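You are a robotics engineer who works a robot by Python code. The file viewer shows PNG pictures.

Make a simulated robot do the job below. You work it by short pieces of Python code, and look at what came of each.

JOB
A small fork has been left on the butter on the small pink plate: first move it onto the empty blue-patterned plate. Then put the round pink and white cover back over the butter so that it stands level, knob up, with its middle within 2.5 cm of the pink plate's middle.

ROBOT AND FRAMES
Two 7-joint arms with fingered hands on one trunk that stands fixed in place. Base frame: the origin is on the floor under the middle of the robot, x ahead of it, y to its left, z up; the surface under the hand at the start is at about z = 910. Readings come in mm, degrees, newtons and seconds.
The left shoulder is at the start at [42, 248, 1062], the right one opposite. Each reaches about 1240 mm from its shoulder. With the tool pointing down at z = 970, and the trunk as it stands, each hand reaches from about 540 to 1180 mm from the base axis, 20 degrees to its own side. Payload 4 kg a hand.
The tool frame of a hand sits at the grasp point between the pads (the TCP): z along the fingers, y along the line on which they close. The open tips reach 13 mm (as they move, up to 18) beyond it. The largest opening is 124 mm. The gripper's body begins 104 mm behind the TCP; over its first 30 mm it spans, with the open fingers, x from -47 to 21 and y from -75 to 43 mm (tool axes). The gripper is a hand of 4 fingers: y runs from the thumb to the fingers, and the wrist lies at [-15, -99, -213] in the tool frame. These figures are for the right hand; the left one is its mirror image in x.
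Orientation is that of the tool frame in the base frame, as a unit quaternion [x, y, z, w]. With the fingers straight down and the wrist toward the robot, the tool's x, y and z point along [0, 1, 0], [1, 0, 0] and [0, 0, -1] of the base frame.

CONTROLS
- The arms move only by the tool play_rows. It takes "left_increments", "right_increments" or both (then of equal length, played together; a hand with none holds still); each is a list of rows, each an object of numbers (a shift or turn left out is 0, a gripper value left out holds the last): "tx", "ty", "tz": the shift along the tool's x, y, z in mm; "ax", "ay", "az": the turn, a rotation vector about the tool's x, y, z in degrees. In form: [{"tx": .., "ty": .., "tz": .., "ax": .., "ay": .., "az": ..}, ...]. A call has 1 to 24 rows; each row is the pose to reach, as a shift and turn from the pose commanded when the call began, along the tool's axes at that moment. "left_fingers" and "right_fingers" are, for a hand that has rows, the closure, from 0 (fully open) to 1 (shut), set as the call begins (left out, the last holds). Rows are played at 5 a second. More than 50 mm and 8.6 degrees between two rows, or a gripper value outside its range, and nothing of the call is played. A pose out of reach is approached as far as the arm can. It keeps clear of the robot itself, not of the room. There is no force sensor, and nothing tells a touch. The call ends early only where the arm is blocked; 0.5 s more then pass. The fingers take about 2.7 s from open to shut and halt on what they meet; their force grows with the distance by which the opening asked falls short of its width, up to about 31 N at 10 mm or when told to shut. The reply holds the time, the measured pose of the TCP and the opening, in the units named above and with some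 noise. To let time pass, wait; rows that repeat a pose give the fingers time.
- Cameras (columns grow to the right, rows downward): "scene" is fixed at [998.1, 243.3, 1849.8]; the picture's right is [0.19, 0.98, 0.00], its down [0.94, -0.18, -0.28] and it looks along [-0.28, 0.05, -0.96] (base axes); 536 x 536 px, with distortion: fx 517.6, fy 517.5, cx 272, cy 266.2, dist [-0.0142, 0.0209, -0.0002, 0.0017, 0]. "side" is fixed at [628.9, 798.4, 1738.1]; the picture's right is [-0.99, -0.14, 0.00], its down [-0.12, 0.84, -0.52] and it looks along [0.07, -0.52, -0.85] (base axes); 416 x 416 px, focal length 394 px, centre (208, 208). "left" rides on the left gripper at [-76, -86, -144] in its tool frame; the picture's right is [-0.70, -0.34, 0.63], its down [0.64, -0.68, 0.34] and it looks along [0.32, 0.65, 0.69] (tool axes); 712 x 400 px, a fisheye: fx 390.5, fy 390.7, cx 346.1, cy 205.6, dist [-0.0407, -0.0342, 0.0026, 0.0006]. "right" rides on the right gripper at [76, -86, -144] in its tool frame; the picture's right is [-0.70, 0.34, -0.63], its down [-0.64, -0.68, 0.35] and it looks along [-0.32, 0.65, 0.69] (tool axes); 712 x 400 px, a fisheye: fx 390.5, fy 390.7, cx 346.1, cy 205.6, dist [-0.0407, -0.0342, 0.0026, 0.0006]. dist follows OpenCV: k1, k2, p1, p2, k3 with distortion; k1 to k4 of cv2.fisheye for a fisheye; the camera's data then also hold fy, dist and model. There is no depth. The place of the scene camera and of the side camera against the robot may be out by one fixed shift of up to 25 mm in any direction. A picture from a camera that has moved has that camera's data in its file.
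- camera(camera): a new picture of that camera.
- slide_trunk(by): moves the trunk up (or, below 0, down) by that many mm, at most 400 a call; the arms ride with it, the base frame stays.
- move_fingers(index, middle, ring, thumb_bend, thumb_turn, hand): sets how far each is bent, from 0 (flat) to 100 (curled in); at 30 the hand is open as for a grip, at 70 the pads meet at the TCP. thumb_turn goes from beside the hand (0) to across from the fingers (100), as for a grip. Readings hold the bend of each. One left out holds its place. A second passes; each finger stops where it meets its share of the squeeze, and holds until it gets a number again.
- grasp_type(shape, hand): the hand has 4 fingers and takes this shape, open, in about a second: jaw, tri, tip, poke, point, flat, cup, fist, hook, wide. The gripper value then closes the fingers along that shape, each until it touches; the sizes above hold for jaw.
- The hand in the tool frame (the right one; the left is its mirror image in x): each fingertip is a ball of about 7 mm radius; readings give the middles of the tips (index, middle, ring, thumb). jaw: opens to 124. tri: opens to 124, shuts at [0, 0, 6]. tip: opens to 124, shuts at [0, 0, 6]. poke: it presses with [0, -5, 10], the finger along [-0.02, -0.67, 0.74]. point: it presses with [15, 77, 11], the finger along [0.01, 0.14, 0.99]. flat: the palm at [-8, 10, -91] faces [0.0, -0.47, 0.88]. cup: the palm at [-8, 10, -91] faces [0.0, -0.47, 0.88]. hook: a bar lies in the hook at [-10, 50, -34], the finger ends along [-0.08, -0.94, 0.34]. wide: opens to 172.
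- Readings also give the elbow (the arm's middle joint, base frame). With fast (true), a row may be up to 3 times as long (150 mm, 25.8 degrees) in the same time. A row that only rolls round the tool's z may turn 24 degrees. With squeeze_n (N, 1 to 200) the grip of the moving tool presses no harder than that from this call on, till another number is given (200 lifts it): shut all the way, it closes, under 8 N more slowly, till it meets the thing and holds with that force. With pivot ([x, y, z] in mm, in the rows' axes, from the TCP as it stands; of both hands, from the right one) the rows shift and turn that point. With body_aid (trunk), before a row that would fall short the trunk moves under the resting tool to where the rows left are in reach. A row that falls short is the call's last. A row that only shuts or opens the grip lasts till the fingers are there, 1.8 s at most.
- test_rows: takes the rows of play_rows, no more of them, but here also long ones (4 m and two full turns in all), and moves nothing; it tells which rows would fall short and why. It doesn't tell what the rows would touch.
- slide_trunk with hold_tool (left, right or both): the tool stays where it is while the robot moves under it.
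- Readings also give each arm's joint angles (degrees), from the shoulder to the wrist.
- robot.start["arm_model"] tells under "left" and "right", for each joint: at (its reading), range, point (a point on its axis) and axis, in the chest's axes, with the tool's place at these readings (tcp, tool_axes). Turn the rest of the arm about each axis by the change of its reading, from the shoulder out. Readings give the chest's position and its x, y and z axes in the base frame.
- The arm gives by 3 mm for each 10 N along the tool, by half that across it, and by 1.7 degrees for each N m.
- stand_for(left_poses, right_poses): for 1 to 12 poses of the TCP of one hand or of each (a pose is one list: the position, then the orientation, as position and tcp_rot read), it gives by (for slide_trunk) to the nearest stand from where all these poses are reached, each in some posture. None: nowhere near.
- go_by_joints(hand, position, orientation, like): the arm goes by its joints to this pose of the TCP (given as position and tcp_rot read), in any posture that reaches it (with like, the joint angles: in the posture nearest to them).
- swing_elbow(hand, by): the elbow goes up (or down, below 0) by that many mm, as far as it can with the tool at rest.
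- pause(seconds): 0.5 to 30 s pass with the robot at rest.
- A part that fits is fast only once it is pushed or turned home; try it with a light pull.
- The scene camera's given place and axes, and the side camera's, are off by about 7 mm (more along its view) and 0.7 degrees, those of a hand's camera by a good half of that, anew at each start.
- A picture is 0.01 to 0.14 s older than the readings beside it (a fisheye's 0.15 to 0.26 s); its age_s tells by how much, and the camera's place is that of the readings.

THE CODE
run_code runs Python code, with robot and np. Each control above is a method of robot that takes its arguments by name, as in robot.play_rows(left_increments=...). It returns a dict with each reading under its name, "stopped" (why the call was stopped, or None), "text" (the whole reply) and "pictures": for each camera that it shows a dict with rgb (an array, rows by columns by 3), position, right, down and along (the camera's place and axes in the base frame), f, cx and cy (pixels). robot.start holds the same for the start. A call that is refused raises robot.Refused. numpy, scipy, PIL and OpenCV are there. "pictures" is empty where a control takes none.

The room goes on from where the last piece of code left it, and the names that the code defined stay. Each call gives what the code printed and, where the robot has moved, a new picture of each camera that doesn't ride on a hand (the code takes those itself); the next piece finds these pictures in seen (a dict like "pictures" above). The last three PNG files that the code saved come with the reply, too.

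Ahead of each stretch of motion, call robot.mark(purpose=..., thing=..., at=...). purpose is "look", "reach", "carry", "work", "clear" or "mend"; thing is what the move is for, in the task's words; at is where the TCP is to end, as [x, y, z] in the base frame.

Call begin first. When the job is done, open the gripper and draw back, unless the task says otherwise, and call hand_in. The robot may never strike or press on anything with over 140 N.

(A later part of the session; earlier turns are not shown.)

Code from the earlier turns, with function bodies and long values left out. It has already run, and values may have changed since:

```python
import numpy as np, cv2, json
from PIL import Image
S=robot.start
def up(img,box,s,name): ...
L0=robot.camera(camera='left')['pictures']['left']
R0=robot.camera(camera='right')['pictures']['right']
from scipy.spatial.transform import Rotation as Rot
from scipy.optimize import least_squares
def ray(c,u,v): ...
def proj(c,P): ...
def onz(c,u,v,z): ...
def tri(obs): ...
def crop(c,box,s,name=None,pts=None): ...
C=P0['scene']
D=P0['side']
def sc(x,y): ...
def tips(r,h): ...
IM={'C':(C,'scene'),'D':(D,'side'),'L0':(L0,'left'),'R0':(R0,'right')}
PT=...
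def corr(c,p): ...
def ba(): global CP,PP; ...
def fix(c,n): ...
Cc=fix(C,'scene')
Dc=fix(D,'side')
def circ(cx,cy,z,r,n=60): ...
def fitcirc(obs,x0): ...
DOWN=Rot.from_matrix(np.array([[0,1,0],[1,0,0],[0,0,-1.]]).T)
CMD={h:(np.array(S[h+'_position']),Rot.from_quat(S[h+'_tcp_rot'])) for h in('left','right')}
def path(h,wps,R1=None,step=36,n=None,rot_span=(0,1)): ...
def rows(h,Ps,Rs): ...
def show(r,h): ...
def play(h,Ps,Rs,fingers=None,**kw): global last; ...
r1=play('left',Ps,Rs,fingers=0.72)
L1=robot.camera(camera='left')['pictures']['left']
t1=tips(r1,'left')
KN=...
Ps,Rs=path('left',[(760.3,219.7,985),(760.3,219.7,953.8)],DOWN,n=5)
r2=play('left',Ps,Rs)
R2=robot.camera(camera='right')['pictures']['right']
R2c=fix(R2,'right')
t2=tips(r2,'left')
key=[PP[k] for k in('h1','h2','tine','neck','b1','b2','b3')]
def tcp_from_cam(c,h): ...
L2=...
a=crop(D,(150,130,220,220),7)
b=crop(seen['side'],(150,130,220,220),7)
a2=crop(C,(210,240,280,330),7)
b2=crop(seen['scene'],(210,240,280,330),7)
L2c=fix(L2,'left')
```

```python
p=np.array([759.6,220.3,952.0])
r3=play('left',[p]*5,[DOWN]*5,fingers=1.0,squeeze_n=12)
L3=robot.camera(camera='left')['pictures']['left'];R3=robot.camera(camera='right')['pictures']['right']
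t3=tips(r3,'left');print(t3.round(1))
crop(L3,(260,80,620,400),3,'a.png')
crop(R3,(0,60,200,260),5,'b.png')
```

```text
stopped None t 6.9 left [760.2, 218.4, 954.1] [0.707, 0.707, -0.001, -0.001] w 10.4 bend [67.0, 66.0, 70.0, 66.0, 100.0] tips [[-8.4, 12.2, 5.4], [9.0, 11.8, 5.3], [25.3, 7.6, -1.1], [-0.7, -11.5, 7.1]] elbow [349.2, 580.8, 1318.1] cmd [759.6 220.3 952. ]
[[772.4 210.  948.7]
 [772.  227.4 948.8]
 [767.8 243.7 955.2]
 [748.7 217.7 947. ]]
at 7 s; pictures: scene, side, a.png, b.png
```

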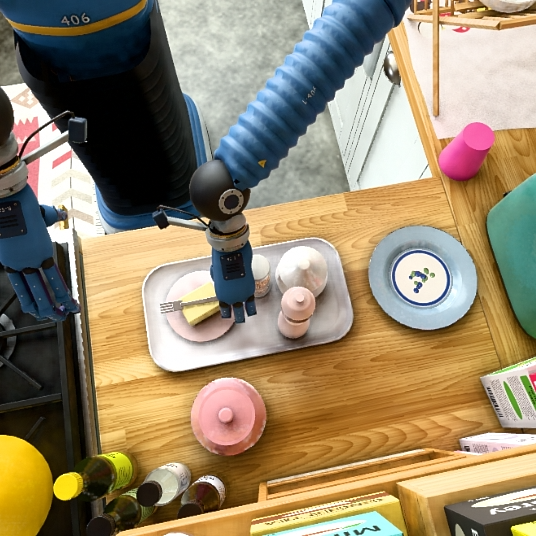

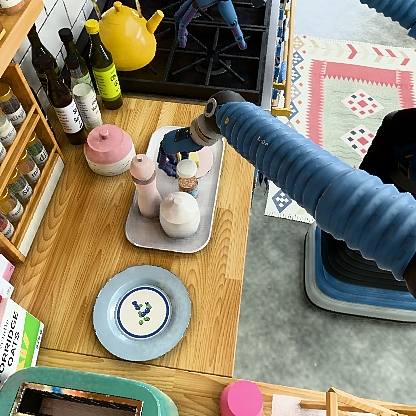

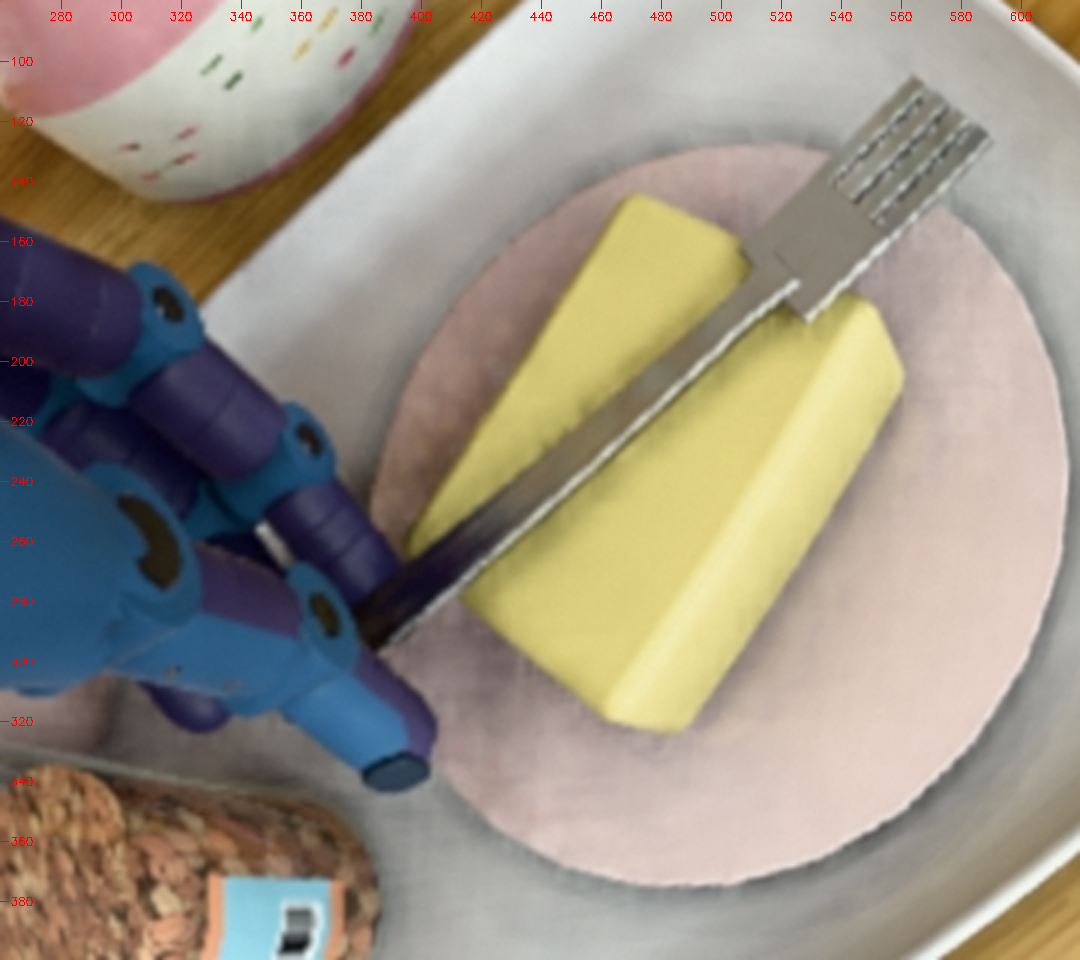

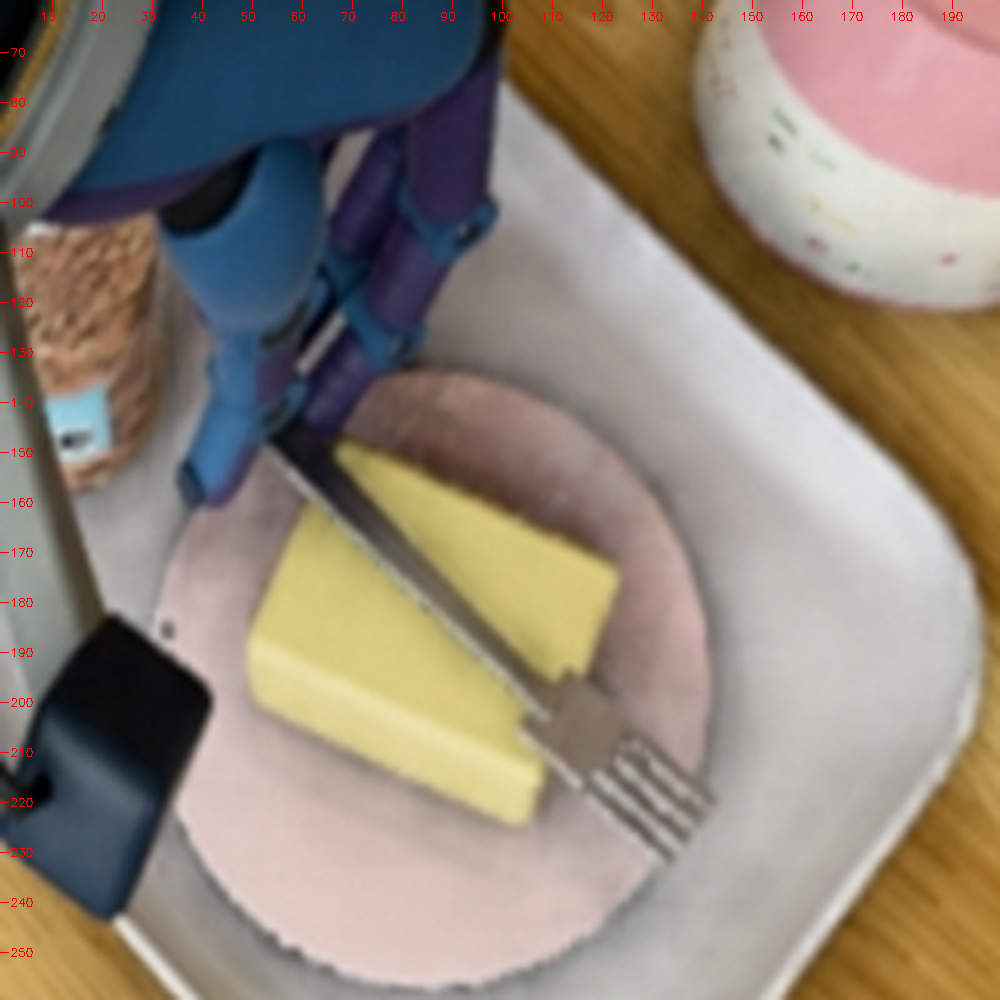

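```python
robot.mark(purpose='carry',thing='small fork',at=[784,626,932])
Ps,Rs=path('left',[(759.6,220.3,975),(757,219,1012)],DOWN,n=5)
r4=play('left',Ps,Rs)
L4=robot.camera(camera='left')['pictures']['left'];R4=robot.camera(camera='right')['pictures']['right']
crop(L4,(260,80,620,400),3,'a.png')
crop(R4,(0,60,200,260),5,'b.png')
crop(seen['scene'],(150,240,330,350),6,'c.png')
```

```text
stopped None t 8.4 left [755.0, 217.1, 1015.0] [0.707, 0.707, -0.001, -0.001] w 9.0 bend [67.0, 67.0, 70.0, 68.0, 100.0] tips [[-8.4, 12.2, 5.4], [10.1, 11.3, 4.6], [24.4, 7.4, 0.2], [-0.7, -11.5, 7.1]] elbow [337.2, 576.6, 1341.5] cmd [ 757.  219. 1012.]
at 8 s; pictures: scene, side, a.png, b.png, c.png
```

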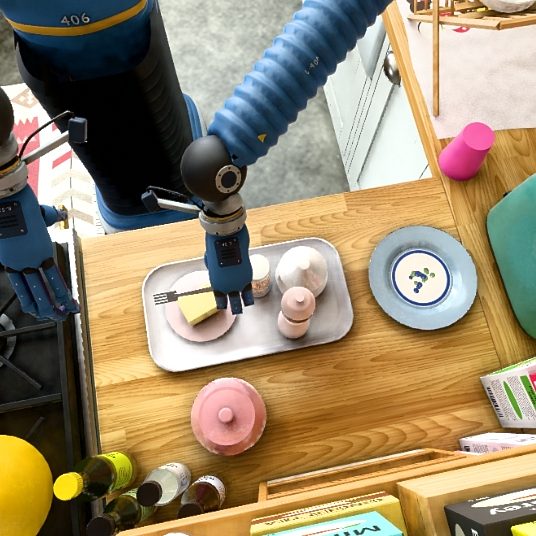

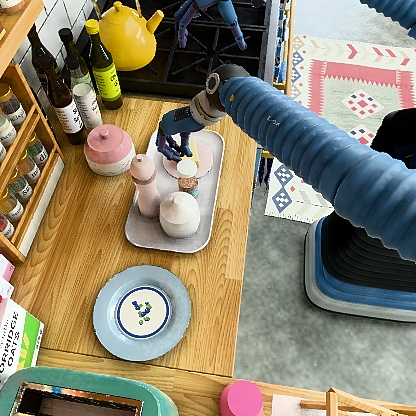

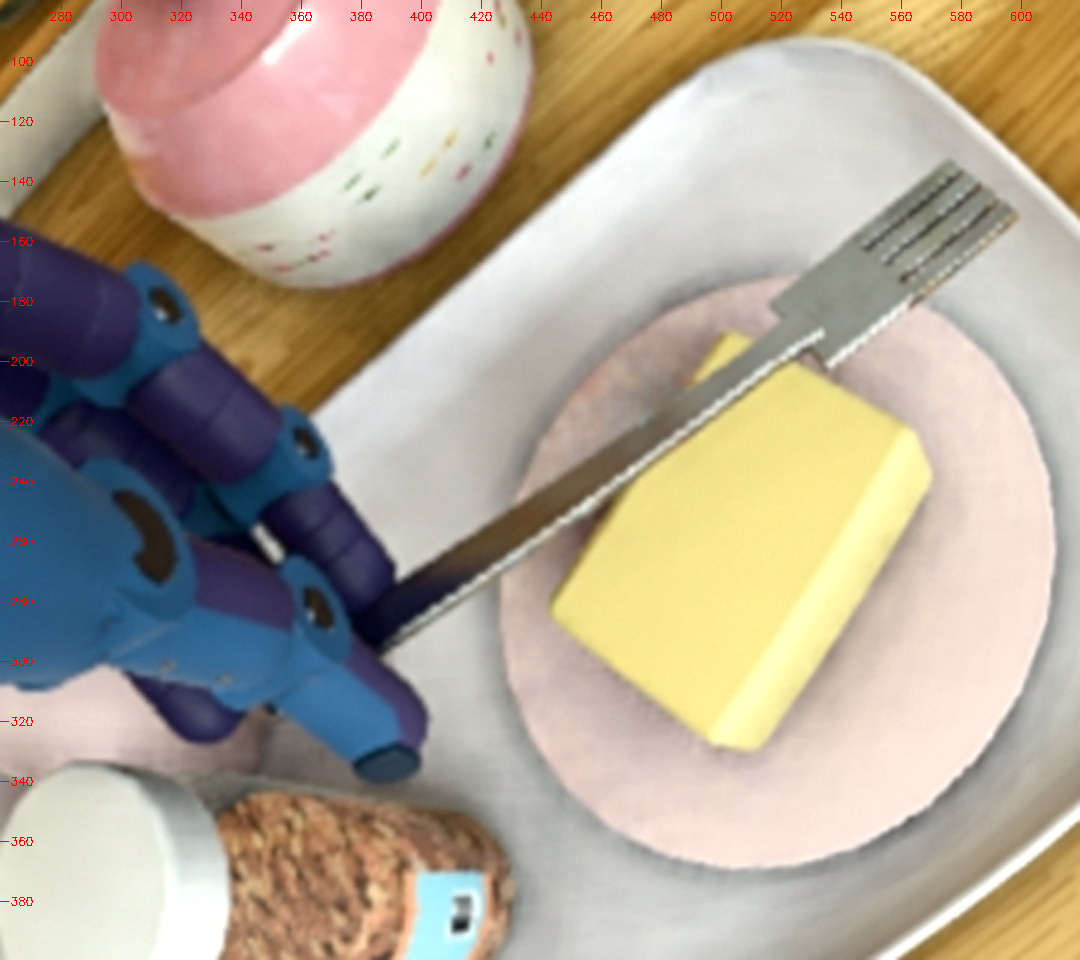

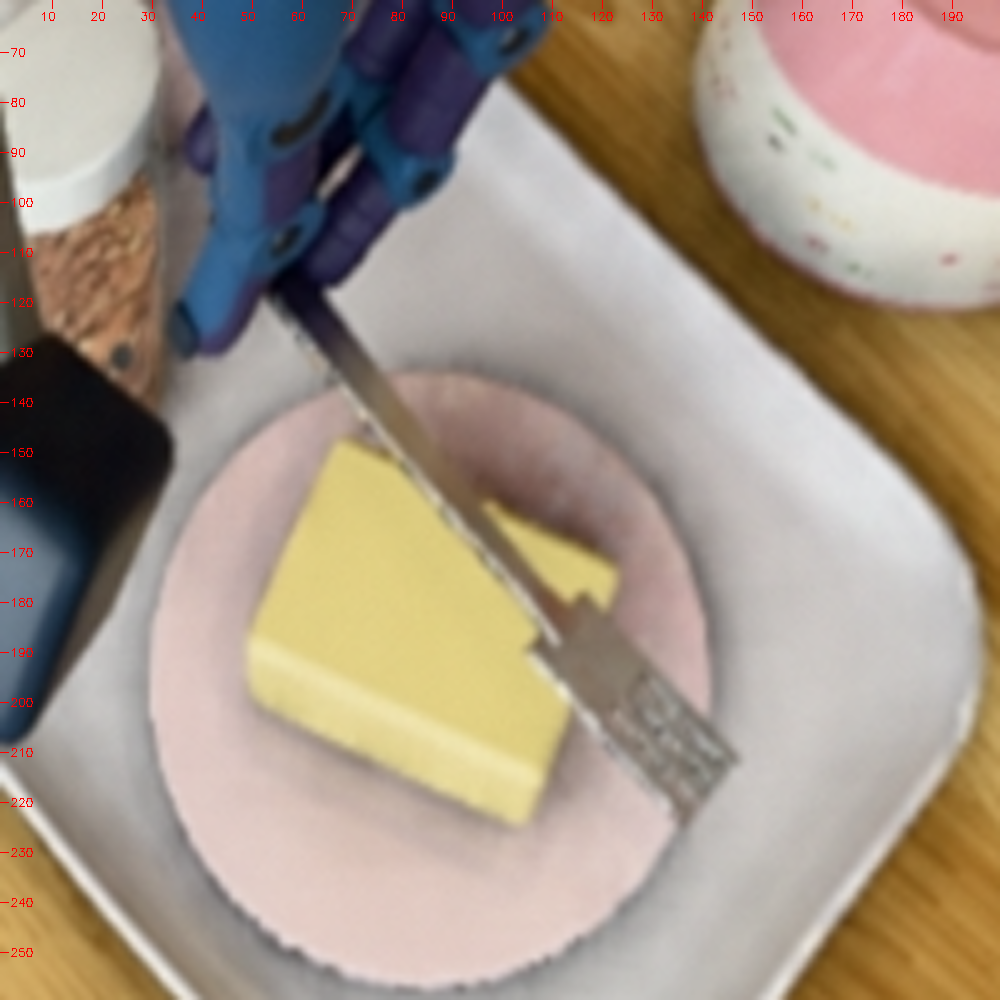

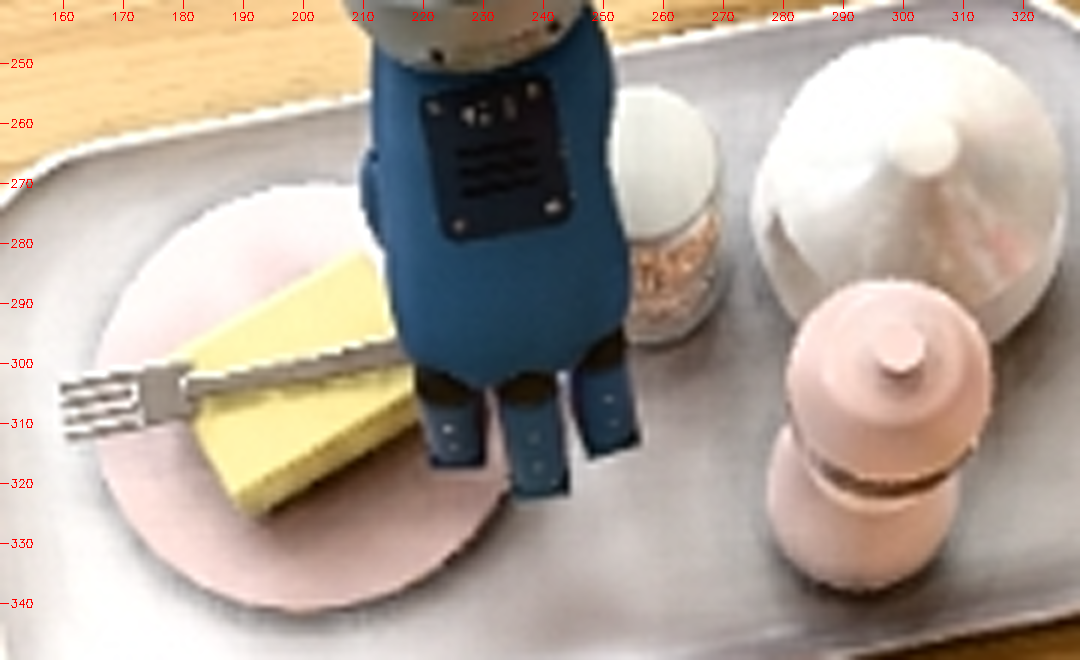

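```python
L4c=fix(L4,'left');R4c=fix(R4,'right');C4=fix(seen['scene'],'scene')
tn=tri([(L4c,587.5,142.5),(R4c,141.5,217.7),(C4,154,299)]);nk=tri([(L4c,526,192),(R4c,111,184)])
print(tn,nk,r4['left_position'])
crop(C,(400,100,536,460),3,'a.png');crop(D,(0,250,300,416),4,'b.png');crop(seen['scene'],(140,240,330,350),6,'c.png')
for z in(1050,1080,1100,1120):
    print(z,'C',[onz(Cc,u,v,z)[:2].round(0) for u,v in[(488,218),(497,270),(520,325)]],'D',[onz(Dc,u,v,z)[:2].round(0) for u,v in[(30,367),(100,374),(160,388)]])
print('cup',tri([(Cc,478,137),(Dc,241,401)]))
```

```text
(array([752.7,  93.7, 997.6]), [0.3, 0.4, 0.1]) (array([ 754.4,  131.9, 1001.1]), [0.2, 0.2]) [755.0, 217.1, 1015.0]
1050 C [array([736., 661.]), array([824., 647.]), array([916., 654.])] D [array([916., 723.]), array([801., 717.]), array([701., 723.])]
1080 C [array([745., 645.]), array([830., 632.]), array([919., 638.])] D [array([903., 726.]), array([793., 720.]), array([697., 726.])]
1100 C [array([751., 634.]), array([834., 621.]), array([921., 628.])] D [array([894., 728.]), array([787., 722.]), array([695., 728.])]
1120 C [array([757., 624.]), array([838., 611.]), array([922., 617.])] D [array([885., 730.]), array([782., 725.]), array([692., 730.])]
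cup (array([ 567.8,  717.3, 1006.7]), [2.7, 2.7])
at 8 s; pictures: a.png, b.png, c.png
```

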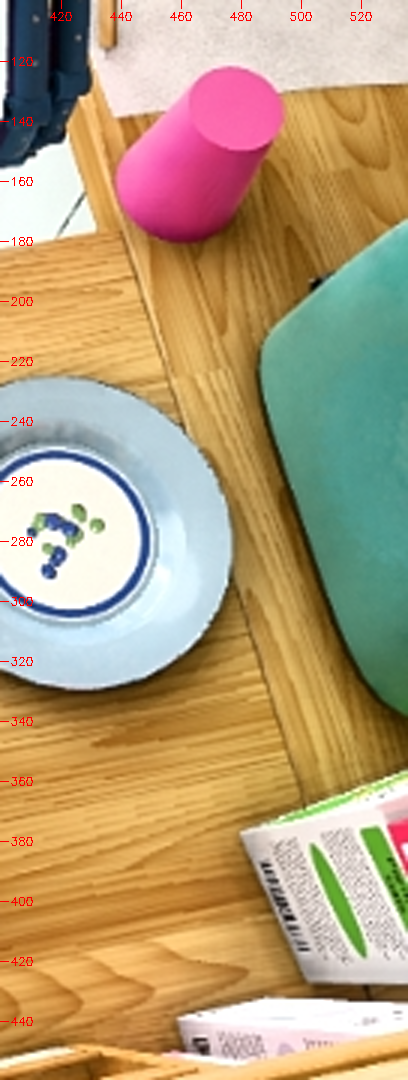

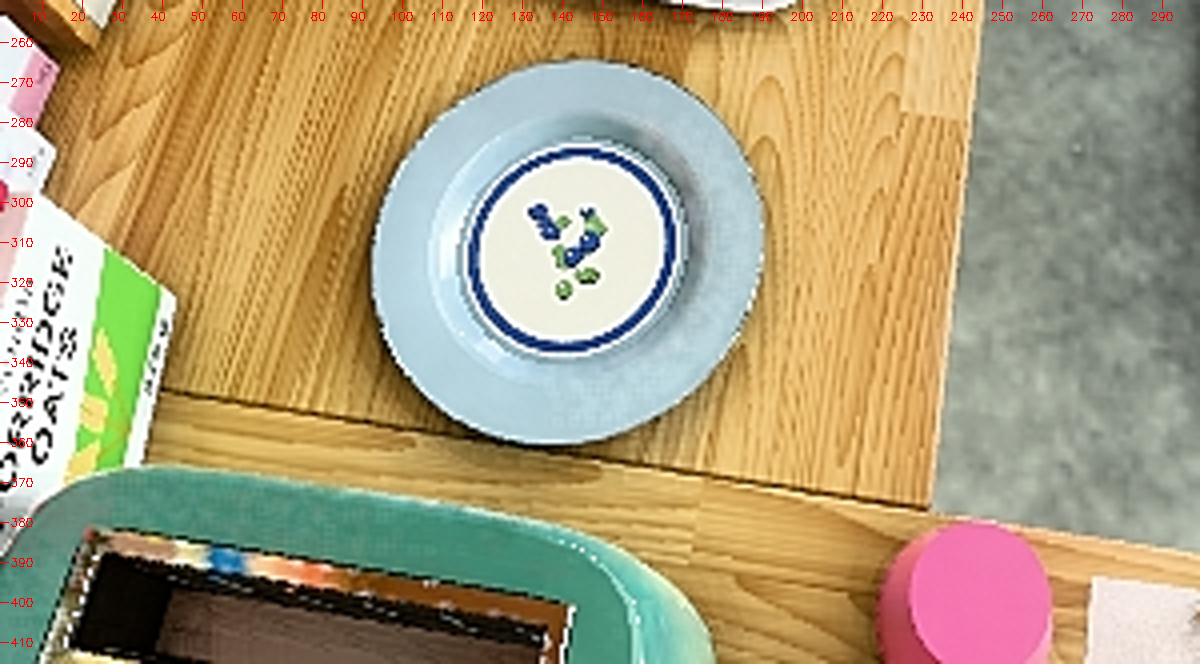

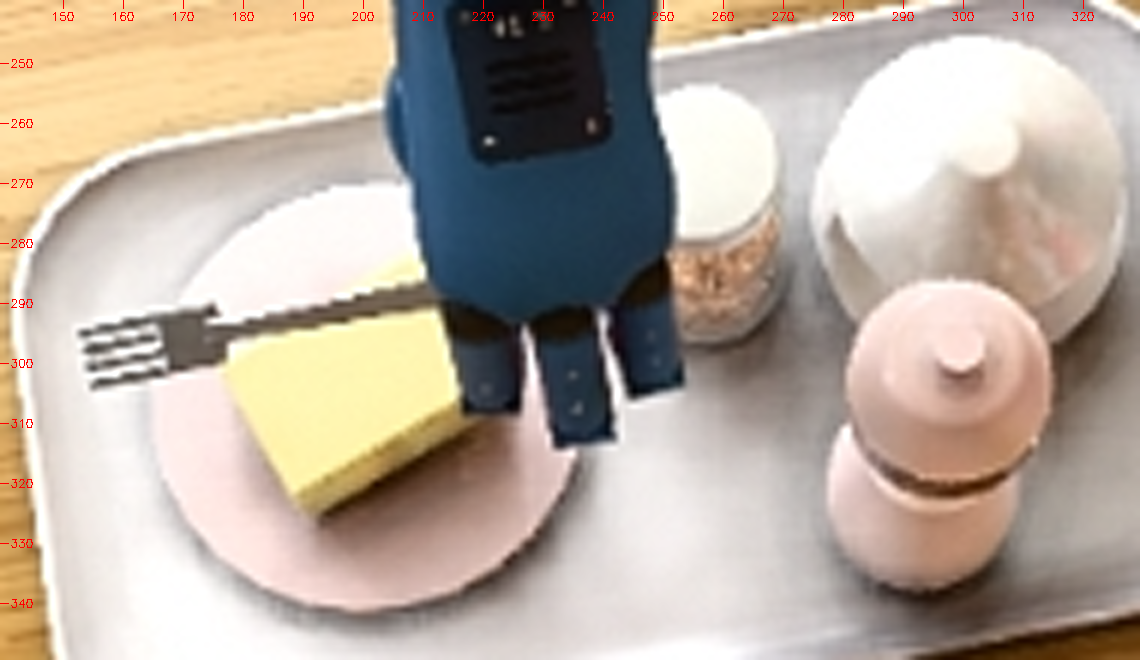

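```python
Ps,Rs=path('left',[(750,218,1062),(718,275,1102),(712,400,1108),(735,520,1088),(778,618,1020),(785,634,972)],DOWN,step=38)
print(len(Ps),np.linalg.norm(np.diff(Ps,axis=0),axis=1).round(0))
t=robot.test_rows(left_increments=rows('left',Ps,Rs))['text'];print(t)
if t.startswith('every row'):
    r5=play('left',Ps,Rs)
    L5=robot.camera(camera='left')['pictures']['left'];C5=robot.camera(camera='scene')['pictures']['scene'];D5=robot.camera(camera='side')['pictures']['side']
    crop(L5,(0,0,712,400),2,'a.png');crop(C5,(350,200,500,340),6,'b.png');crop(D5,(80,240,220,380),6,'c.png')
```

```text
20 [18. 28. 35. 35. 35. 35. 35. 35. 35. 35. 35. 35. 35. 34. 28. 22. 16. 11.
  5.]
every row is in reach
left fingertips at the last pose, as now bent (base frame): [[796.0, 625.0, 969.0], [796.0, 643.0, 969.0], [791.0, 658.0, 974.0], [772.0, 633.0, 967.0]]
stopped stopped in row 17 (left hand): the arm was blocked; the commanded pose is now the measured one t 12.9 left [767.5, 596.1, 1049.0] [0.707, 0.707, -0.001, 0.0] w 10.1 bend [67.0, 68.0, 70.0, 67.0, 100.0] tips [[-8.4, 12.2, 5.4], [9.2, 10.7, 3.9], [24.4, 7.4, 0.2], [-0.7, -11.5, 7.1]] elbow [194.5, 717.2, 1231.7] cmd [785. 634. 972.]
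time_s: 12.9
left_position: [767.5, 596.1, 1049.0]
left_tcp_rot: [0.707, 0.707, -0.001, 0.0]
left_gripper_width: 10.1
left_shape: jaw
left_bend: [67.0, 68.0, 70.0, 67.0, 100.0]
left_fingertips: [[-8.4, 12.2, 5.4], [9.2, 10.7, 3.9], [24.4, 7.4, 0.2], [-0.7, -11.5, 7.1]]
left_joint angles: [-25.9, 113.4, 41.2, 92.1, 96.8, -57.8, 20.5]
left_elbow: [194.5, 717.2, 1231.7]
right_position: [718.6, 5.5, 1156.9]
right_tcp_rot: [0.707, 0.707, 0.0, -0.001]
right_gripper_width: 123.8
right_shape: jaw
right_bend: [30.0, 30.0, 30.0, 30.0, 98.0]
right_fingertips: [[8.1, 69.2, 6.1], [-9.5, 69.1, 4.8], [-25.4, 70.0, 0.2], [0.2, -69.5, 0.4]]
right_joint angles: [110.8, 25.4, -68.2, 101.2, -110.9, 103.7, -111.1]
right_elbow: [512.0, -439.2, 1172.8]
left joints allow a turn about the tool's z of: [160.0, -170.0]
trunk travel left (down, up): [-224.0, 254.0]
chest position: [8.2, 4.1, 1064.7]
chest axes: [[0.9872, -0.0008, -0.1595], [0.0003, 1.0, -0.0031], [0.1596, 0.003, 0.9872]]
stopped in row 17 (left hand): the arm was blocked; the commanded pose is now the measured one
at 13 s; pictures: scene, side, a.png, b.png, c.png
```

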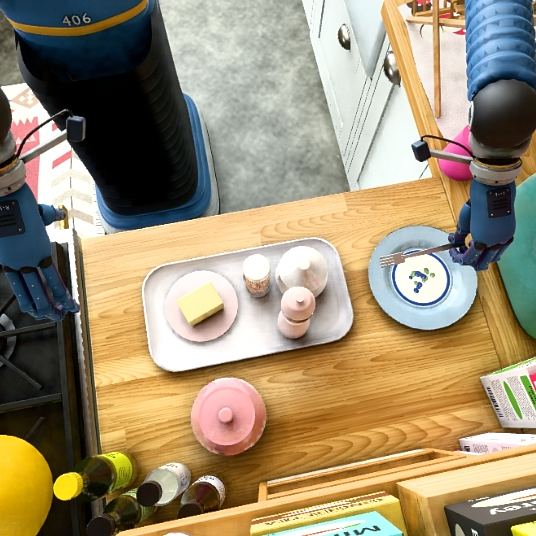

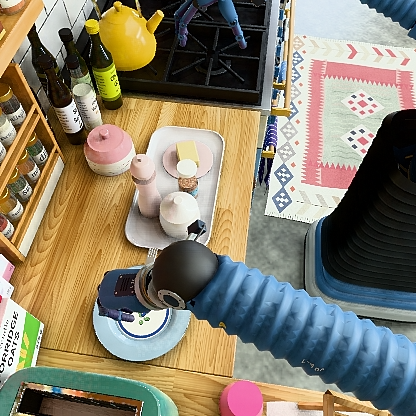

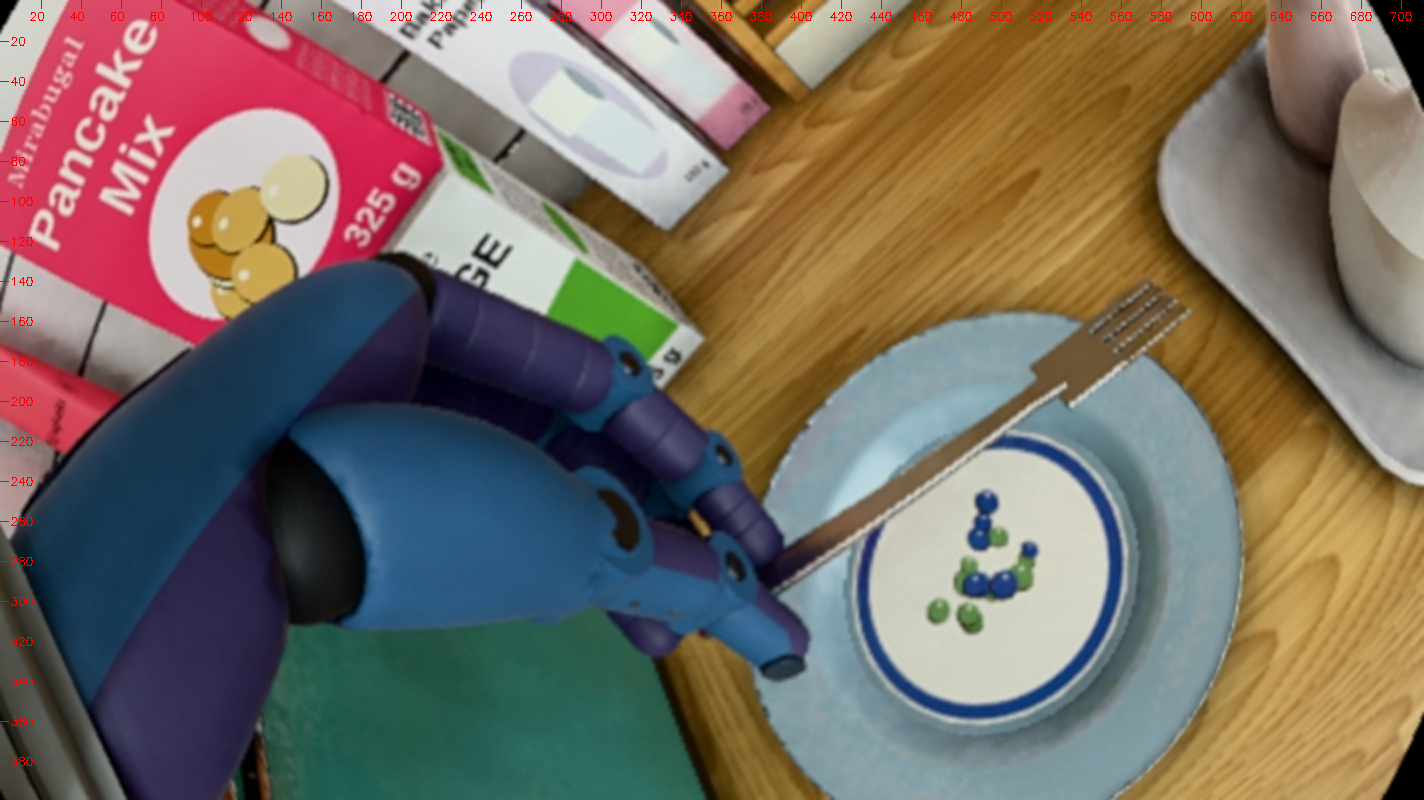

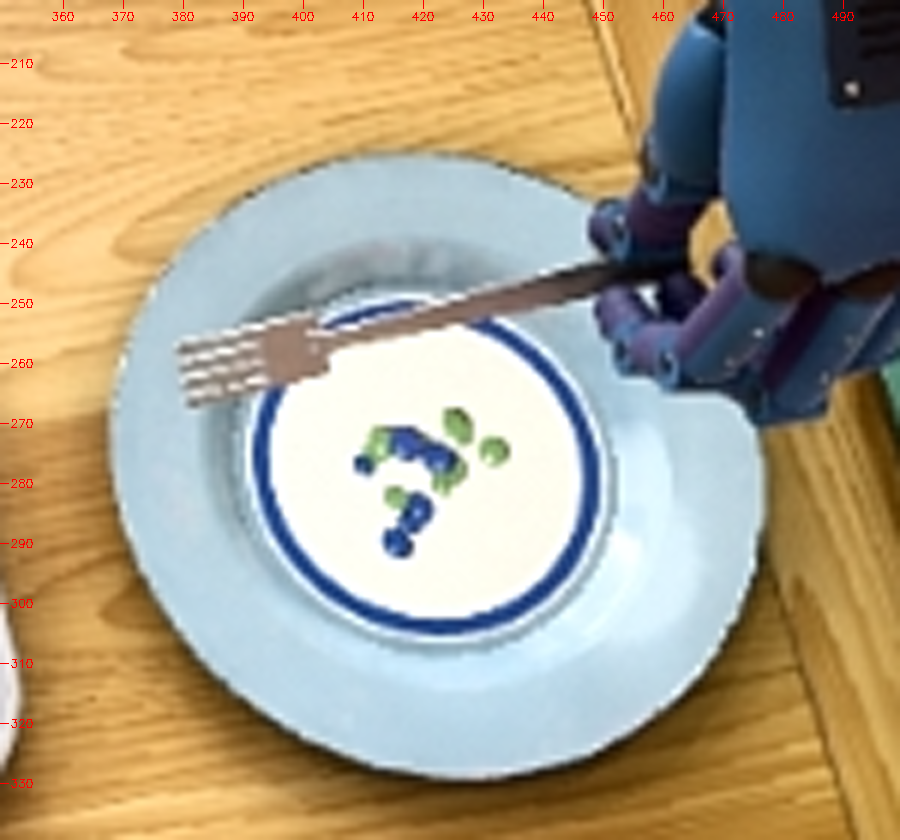

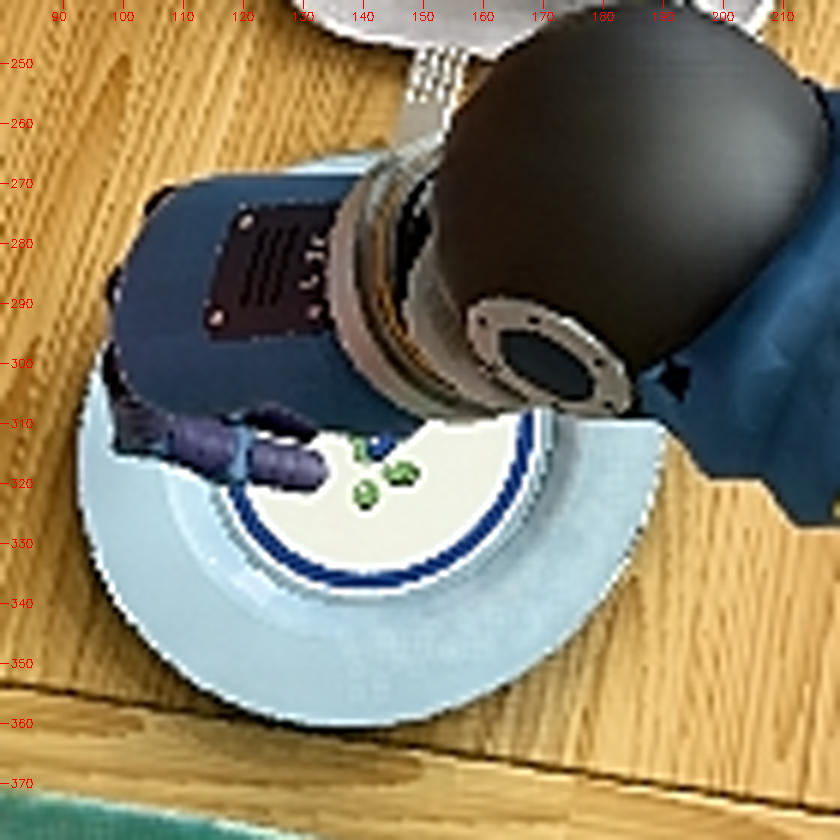

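```python
CMD['left']=(np.array(r5['left_position']),Rot.from_quat(r5['left_tcp_rot']))
a=crop(C,(370,0,536,190),4);b=crop(C4,(370,0,536,190),4);c_=crop(C5,(370,0,536,190),4)
Image.fromarray(np.hstack([a,b,c_])).save('a.png')
a=crop(D,(200,320,416,416),6);b=crop(D5,(200,320,416,416),6)
Image.fromarray(np.vstack([a,b])).save('b.png')
Image.fromarray(np.vstack([L1['rgb'],L4['rgb']])).save('c.png')
print(Ps[13:].round(0))
```

```text
[[ 757.  574. 1062.]
 [ 769.  599. 1043.]
 [ 777.  617. 1022.]
 [ 782.  626. 1002.]
 [ 784.  631.  987.]
 [ 785.  633.  977.]
 [ 785.  634.  972.]]
at 13 s; pictures: a.png, b.png, c.png
```

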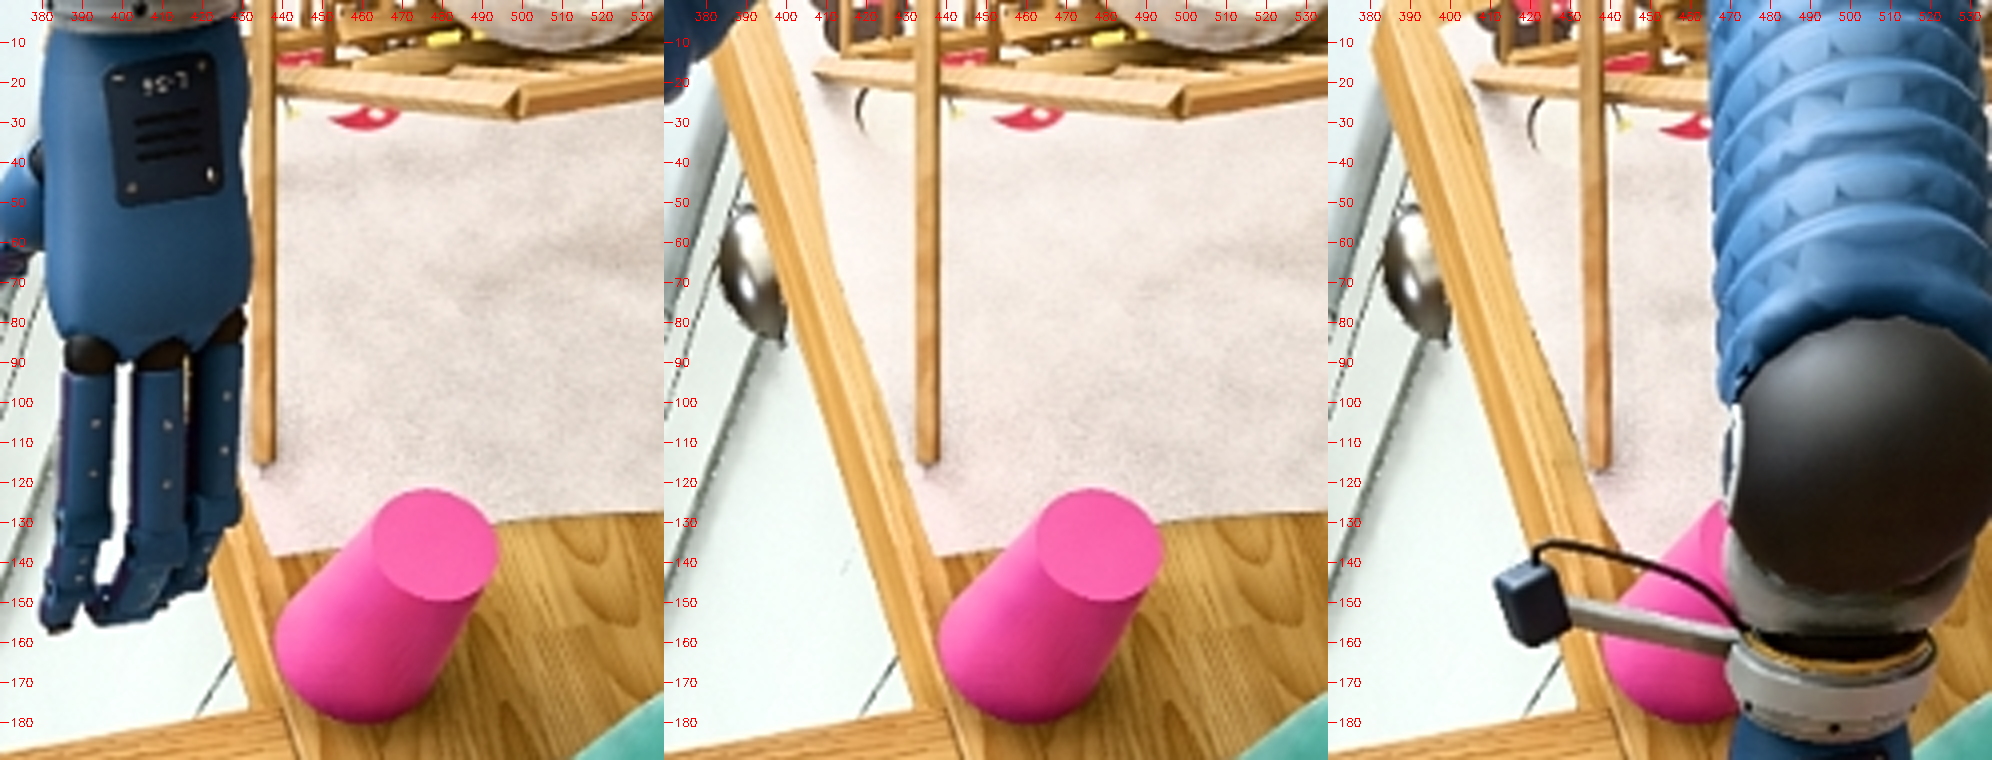

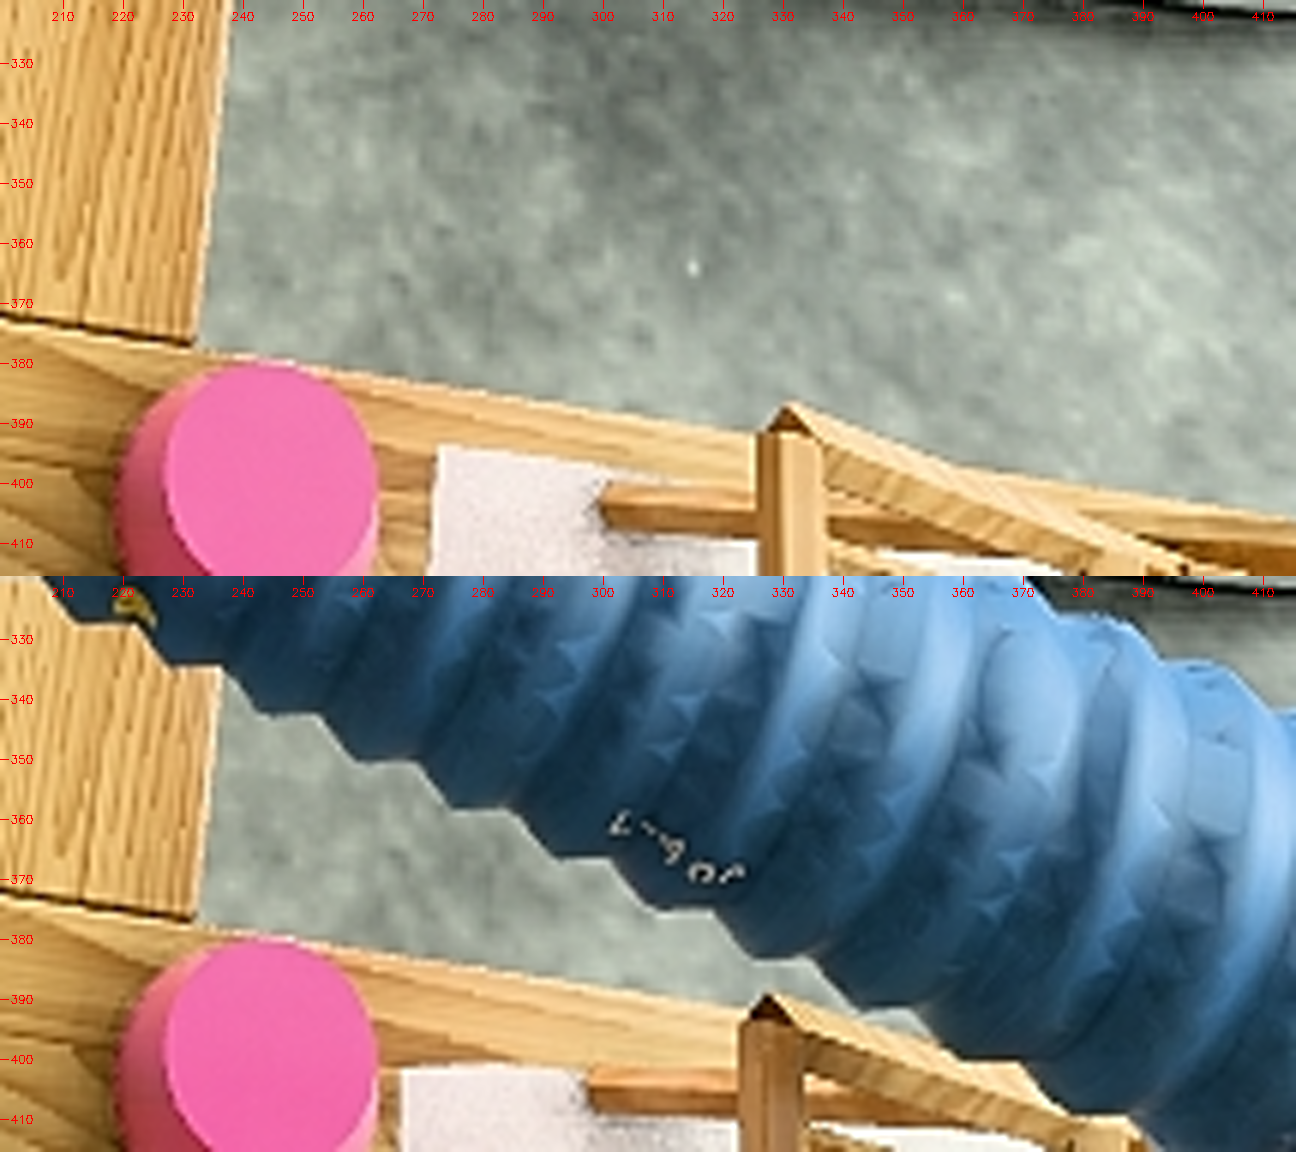

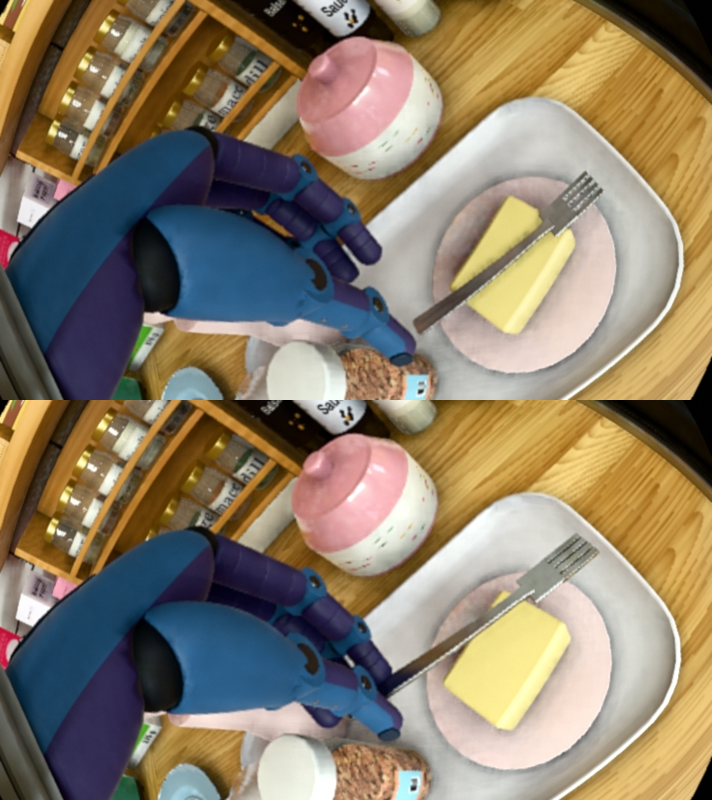

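```python
print('rack top corner',tri([(Cc,499,23),(Dc,331,389.5)]),'foot',tri([(Cc,435.5,115.5),(Dc,300,403.5)]))
print('foot now',tri([(Cc,437.5,117),(Dc,298,405.5)]))
print('mat corner before',onz(Dc,272.5,393.5,912).round(0),'now',onz(Dc,266.5,402,912).round(0))
AM=S['arm_model']
def fk(h,q,r):
    m=AM[h];pts=np.array(m['point'],float);ax=np.array(m['axis'],float);dq=np.radians(np.array(q)-m['at'])
    R=np.eye(3);t=np.zeros(3);out=[]
    for i in range(7):
        out.append(R@pts[i]+t)
        Ri=Rot.from_rotvec(ax[i]/np.linalg.norm(ax[i])*dq[i]).as_matrix()
        t=R@(pts[i]-Ri@pts[i])+t;R=R@Ri
    out.append(R@np.array(m['tcp'])+t)
    A=np.array(r['chest axes']).T;c=np.array(r['chest position'])
    return np.array(out)@A.T+c, Rot.from_matrix(A@R@np.array(m['tool_axes']).T)
J,Rt=fk('left',r5['left_joint angles'],r5);print(J.round(0),Rt.as_quat().round(3))
def ik(h,p,Rg,ez,q0,r):
    rg=np.array(AM[h]['range'])
    def res(q):
        J,Rt=fk(h,q,r);return np.r_[J[-1]-p,300*(Rg.inv()*Rt).as_rotvec(),.3*(J[3][2]-ez)]
    o=least_squares(res,q0,bounds=(rg[:,0],rg[:,1]));return o.x,fk(h,o.x,r)[0],o.cost
for p in[CMD['left'][0],np.array([785,634,940.])]:
    q=np.array(r5['left_joint angles'])
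    for ez in(1200,1240,1280,1320,1350,1380,1410,1440):
        q,J,c=ik('left',p,DOWN,ez,q,r5);print(p,ez,q.round(0),J[3].round(0),J[5].round(0),round(c,1))
for r in(S,r1,r3,r4,r5):print(r['left_position'],r['left_joint angles'],r['left_elbow'])
```

```text
rack top corner (array([ 469.3,  707.5, 1185.5]), [0.7, 0.7]) foot (array([455.2, 697.6, 914.6]), [0.3, 0.3])
foot now (array([458.5, 701.4, 913.2]), [0.3, 0.3])
mat corner before [507. 688. 912.] now [517. 704. 912.]
[[  43.  164. 1061.]
 [  43.  249. 1061.]
 [  78.  392. 1111.]
 [ 196.  717. 1232.]
 [ 352.  705. 1253.]
 [ 664.  608. 1271.]
 [ 697.  608. 1227.]
 [ 764.  594. 1058.]] [0.707 0.708 0.002 0.001]
[ 767.5  596.1 1049. ] 1200 [-34. 111.  52.  92.  93. -61.  21.] [ 205.  725. 1200.] [ 669.  611. 1262.] 0.0
[ 767.5  596.1 1049. ] 1240 [-25. 114.  38.  92.  98. -56.  20.] [ 199.  713. 1240.] [ 669.  611. 1262.] 0.0
[ 767.5  596.1 1049. ] 1280 [-19. 119.  27.  92. 104. -50.  19.] [ 195.  697. 1280.] [ 669.  611. 1262.] 0.0
[ 767.5  596.1 1049. ] 1320 [-15. 124.  18.  92. 111. -45.  16.] [ 195.  675. 1320.] [ 669.  611. 1262.] 0.0
[ 767.5  596.1 1049. ] 1350 [-13. 128.  12.  92. 117. -41.  13.] [ 197.  654. 1350.] [ 669.  611. 1262.] 0.0
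[ 767.5  596.1 1049. ] 1380 [-12. 133.   6.  92. 125. -36.   9.] [ 202.  629. 1380.] [ 669.  611. 1262.] 0.0
[ 767.5  596.1 1049. ] 1410 [-11. 138.   0.  92. 136. -32.   2.] [ 211.  598. 1410.] [ 669.  611. 1262.] 0.0
[ 767.5  596.1 1049. ] 1440 [-12. 144.  -6.  92. 151. -28.  -8.] [ 224.  557. 1440.] [ 669.  611. 1262.] 0.0
[785. 634. 940.] 1200 [-34. 112.  38.  89.  96. -47.  18.] [ 212.  722. 1200.] [ 686.  649. 1153.] 0.0
[785. 634. 940.] 1240 [-27. 117.  26.  89. 102. -42.  16.] [ 216.  707. 1240.] [ 686.  649. 1153.] 0.0
[785. 634. 940.] 1280 [-23. 122.  17.  89. 109. -36.  14.] [ 223.  686. 1280.] [ 686.  649. 1153.] 0.0
[785. 634. 940.] 1320 [-21. 127.   8.  89. 119. -30.   9.] [ 235.  659. 1320.] [ 686.  649. 1153.] 0.0
[785. 634. 940.] 1350 [-20. 132.   2.  89. 130. -26.   3.] [ 247.  632. 1350.] [ 686.  649. 1153.] 0.0
[785. 634. 940.] 1380 [-20. 138.  -4.  89. 147. -22.  -9.] [ 265.  596. 1380.] [ 686.  649. 1153.] 0.0
[785. 634. 940.] 1410 [-21. 143.  -9.  89. 164. -19. -22.] [ 281.  565. 1400.] [ 686.  648. 1154.] 4.6
[785. 634. 940.] 1440 [-21. 144.  -9.  90. 164. -19. -22.] [ 281.  561. 1403.] [ 685.  646. 1155.] 67.1
[590.5, 478.3, 1200.5] [6.5, 113.7, 29.9, 112.3, 102.7, -72.5, 34.0] [82.3, 718.5, 1285.6]
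[758.3, 217.7, 1020.9] [-34.1, 137.6, 49.7, 109.6, 85.4, -55.9, 66.1] [335.2, 577.0, 1343.3]
[760.2, 218.4, 954.1] [-38.1, 137.5, 47.5, 111.8, 78.3, -52.7, 71.6] [349.2, 580.8, 1318.1]
[755.0, 217.1, 1015.0] [-34.1, 137.7, 48.9, 110.2, 84.8, -55.3, 66.9] [337.2, 576.6, 1341.5]
[767.5, 596.1, 1049.0] [-25.9, 113.4, 41.2, 92.1, 96.8, -57.8, 20.5] [194.5, 717.2, 1231.7]
at 13 s; pictures: none, as the robot has not moved
```

```python
def track(h,q,Ps,Rs,r,sub=4):
    q=np.array(q,float);J,R_=fk(h,q,r);outs=[]
    for p,Rg in zip(Ps,[Rs[i] for i in range(len(Ps))]):
        for it in range(sub):
            J,Rt=fk(h,q,r);e=np.r_[p-J[-1],300*(Rg*Rt.inv()).as_rotvec()]
            Jm=np.zeros((6,7))
            for k in range(7):
                d=np.zeros(7);d[k]=.1;J2,R2_=fk(h,q+d,r);Jm[:,k]=np.r_[J2[-1]-J[-1],300*(R2_*Rt.inv()).as_rotvec()]/.1
            q=q+np.linalg.pinv(Jm)@e
        outs.append((q.copy(),fk(h,q,r)[0]))
    return outs
o_=track('left',r4['left_joint angles'],Ps[:15],Rs,r4);print('check',o_[-1][0].round(0),o_[-1][1][3].round(0))
# rack as a box
def dbox(p,lo=(120,700,900),hi=(480,1100,1190)):
    return np.linalg.norm(np.maximum(0,np.maximum(np.array(lo)-p,p-np.array(hi))))
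def clr(J):
    return round(min(dbox(J[a]+(J[b]-J[a])*t) for a,b in((2,3),(3,4),(4,5),(3,5)) for t in np.linspace(0,1,15)))
print('now',clr(fk('left',r5['left_joint angles'],r5)[0]))
for ez in(1340,1380,1410):
  q=np.array(r5['left_joint angles'])
  for e in np.linspace(1240,ez,5): q,J,c=ik('left',CMD['left'][0],DOWN,e,q,r5)
  for yaw in(0,20,35,50):
    Ry=Rot.from_euler('z',yaw,degrees=True);tg=np.array([784.3,570.7,940])+Ry.apply([0,63,0])
    Pp,Rr=path('left',[tg+[0,0,45],tg],Ry*DOWN)
    o_=track('left',q,Pp,Rr,r5);print(ez,yaw,tg.round(0),o_[-1][0].round(0),o_[-1][1][3].round(0),'clear',clr(J),min(clr(j) for _,j in o_))
```

```text
check [-30. 112.  45.  91.  96. -58.  20.] [ 201.  718. 1218.]
now 34
1340 0 [784. 634. 940.] [-22. 124.  13.  89. 113. -34.  12.] [ 226.  676. 1296.] clear 124 43
1340 20 [763. 630. 940.] [-17. 135.  -0.  96. 102. -29.  48.] [ 237.  617. 1375.] clear 124 96
1340 35 [748. 622. 940.] [-17. 144.  -6.  99.  97. -29.  72.] [ 258.  561. 1419.] clear 124 118
1340 50 [736. 611. 940.] [-18. 150.  -9. 101.  98. -34.  89.] [ 278.  513. 1444.] clear 124 125
1380 0 [784. 634. 940.] [-21. 129.   6.  89. 123. -29.   7.] [ 238.  649. 1332.] clear 143 65
1380 20 [763. 630. 940.] [-18. 145. -10.  96. 120. -18.  38.] [ 269.  551. 1421.] clear 143 121
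1380 35 [748. 622. 940.] [-20. 158. -18.  99. 122. -15.  58.] [ 307.  457. 1459.] clear 143 140
1380 50 [736. 611. 940.] [-23. 167. -22. 101. 127. -17.  72.] [ 338.  380. 1470.] clear 143 145
1410 0 [784. 634. 940.] [-20. 134.   1.  89. 134. -25.   0.] [ 251.  623. 1359.] clear 158 83
1410 20 [763. 630. 940.] [-20. 150. -14.  96. 136. -14.  26.] [ 288.  514. 1437.] clear 158 136
1410 35 [748. 622. 940.] [-22. 162. -22.  99. 142. -11.  41.] [ 326.  420. 1464.] clear 158 154
1410 50 [736. 611. 940.] [-25. 172. -27. 101. 149. -13.  54.] [ 359.  338. 1466.] clear 158 159
at 13 s; pictures: none, as the robot has not moved
```

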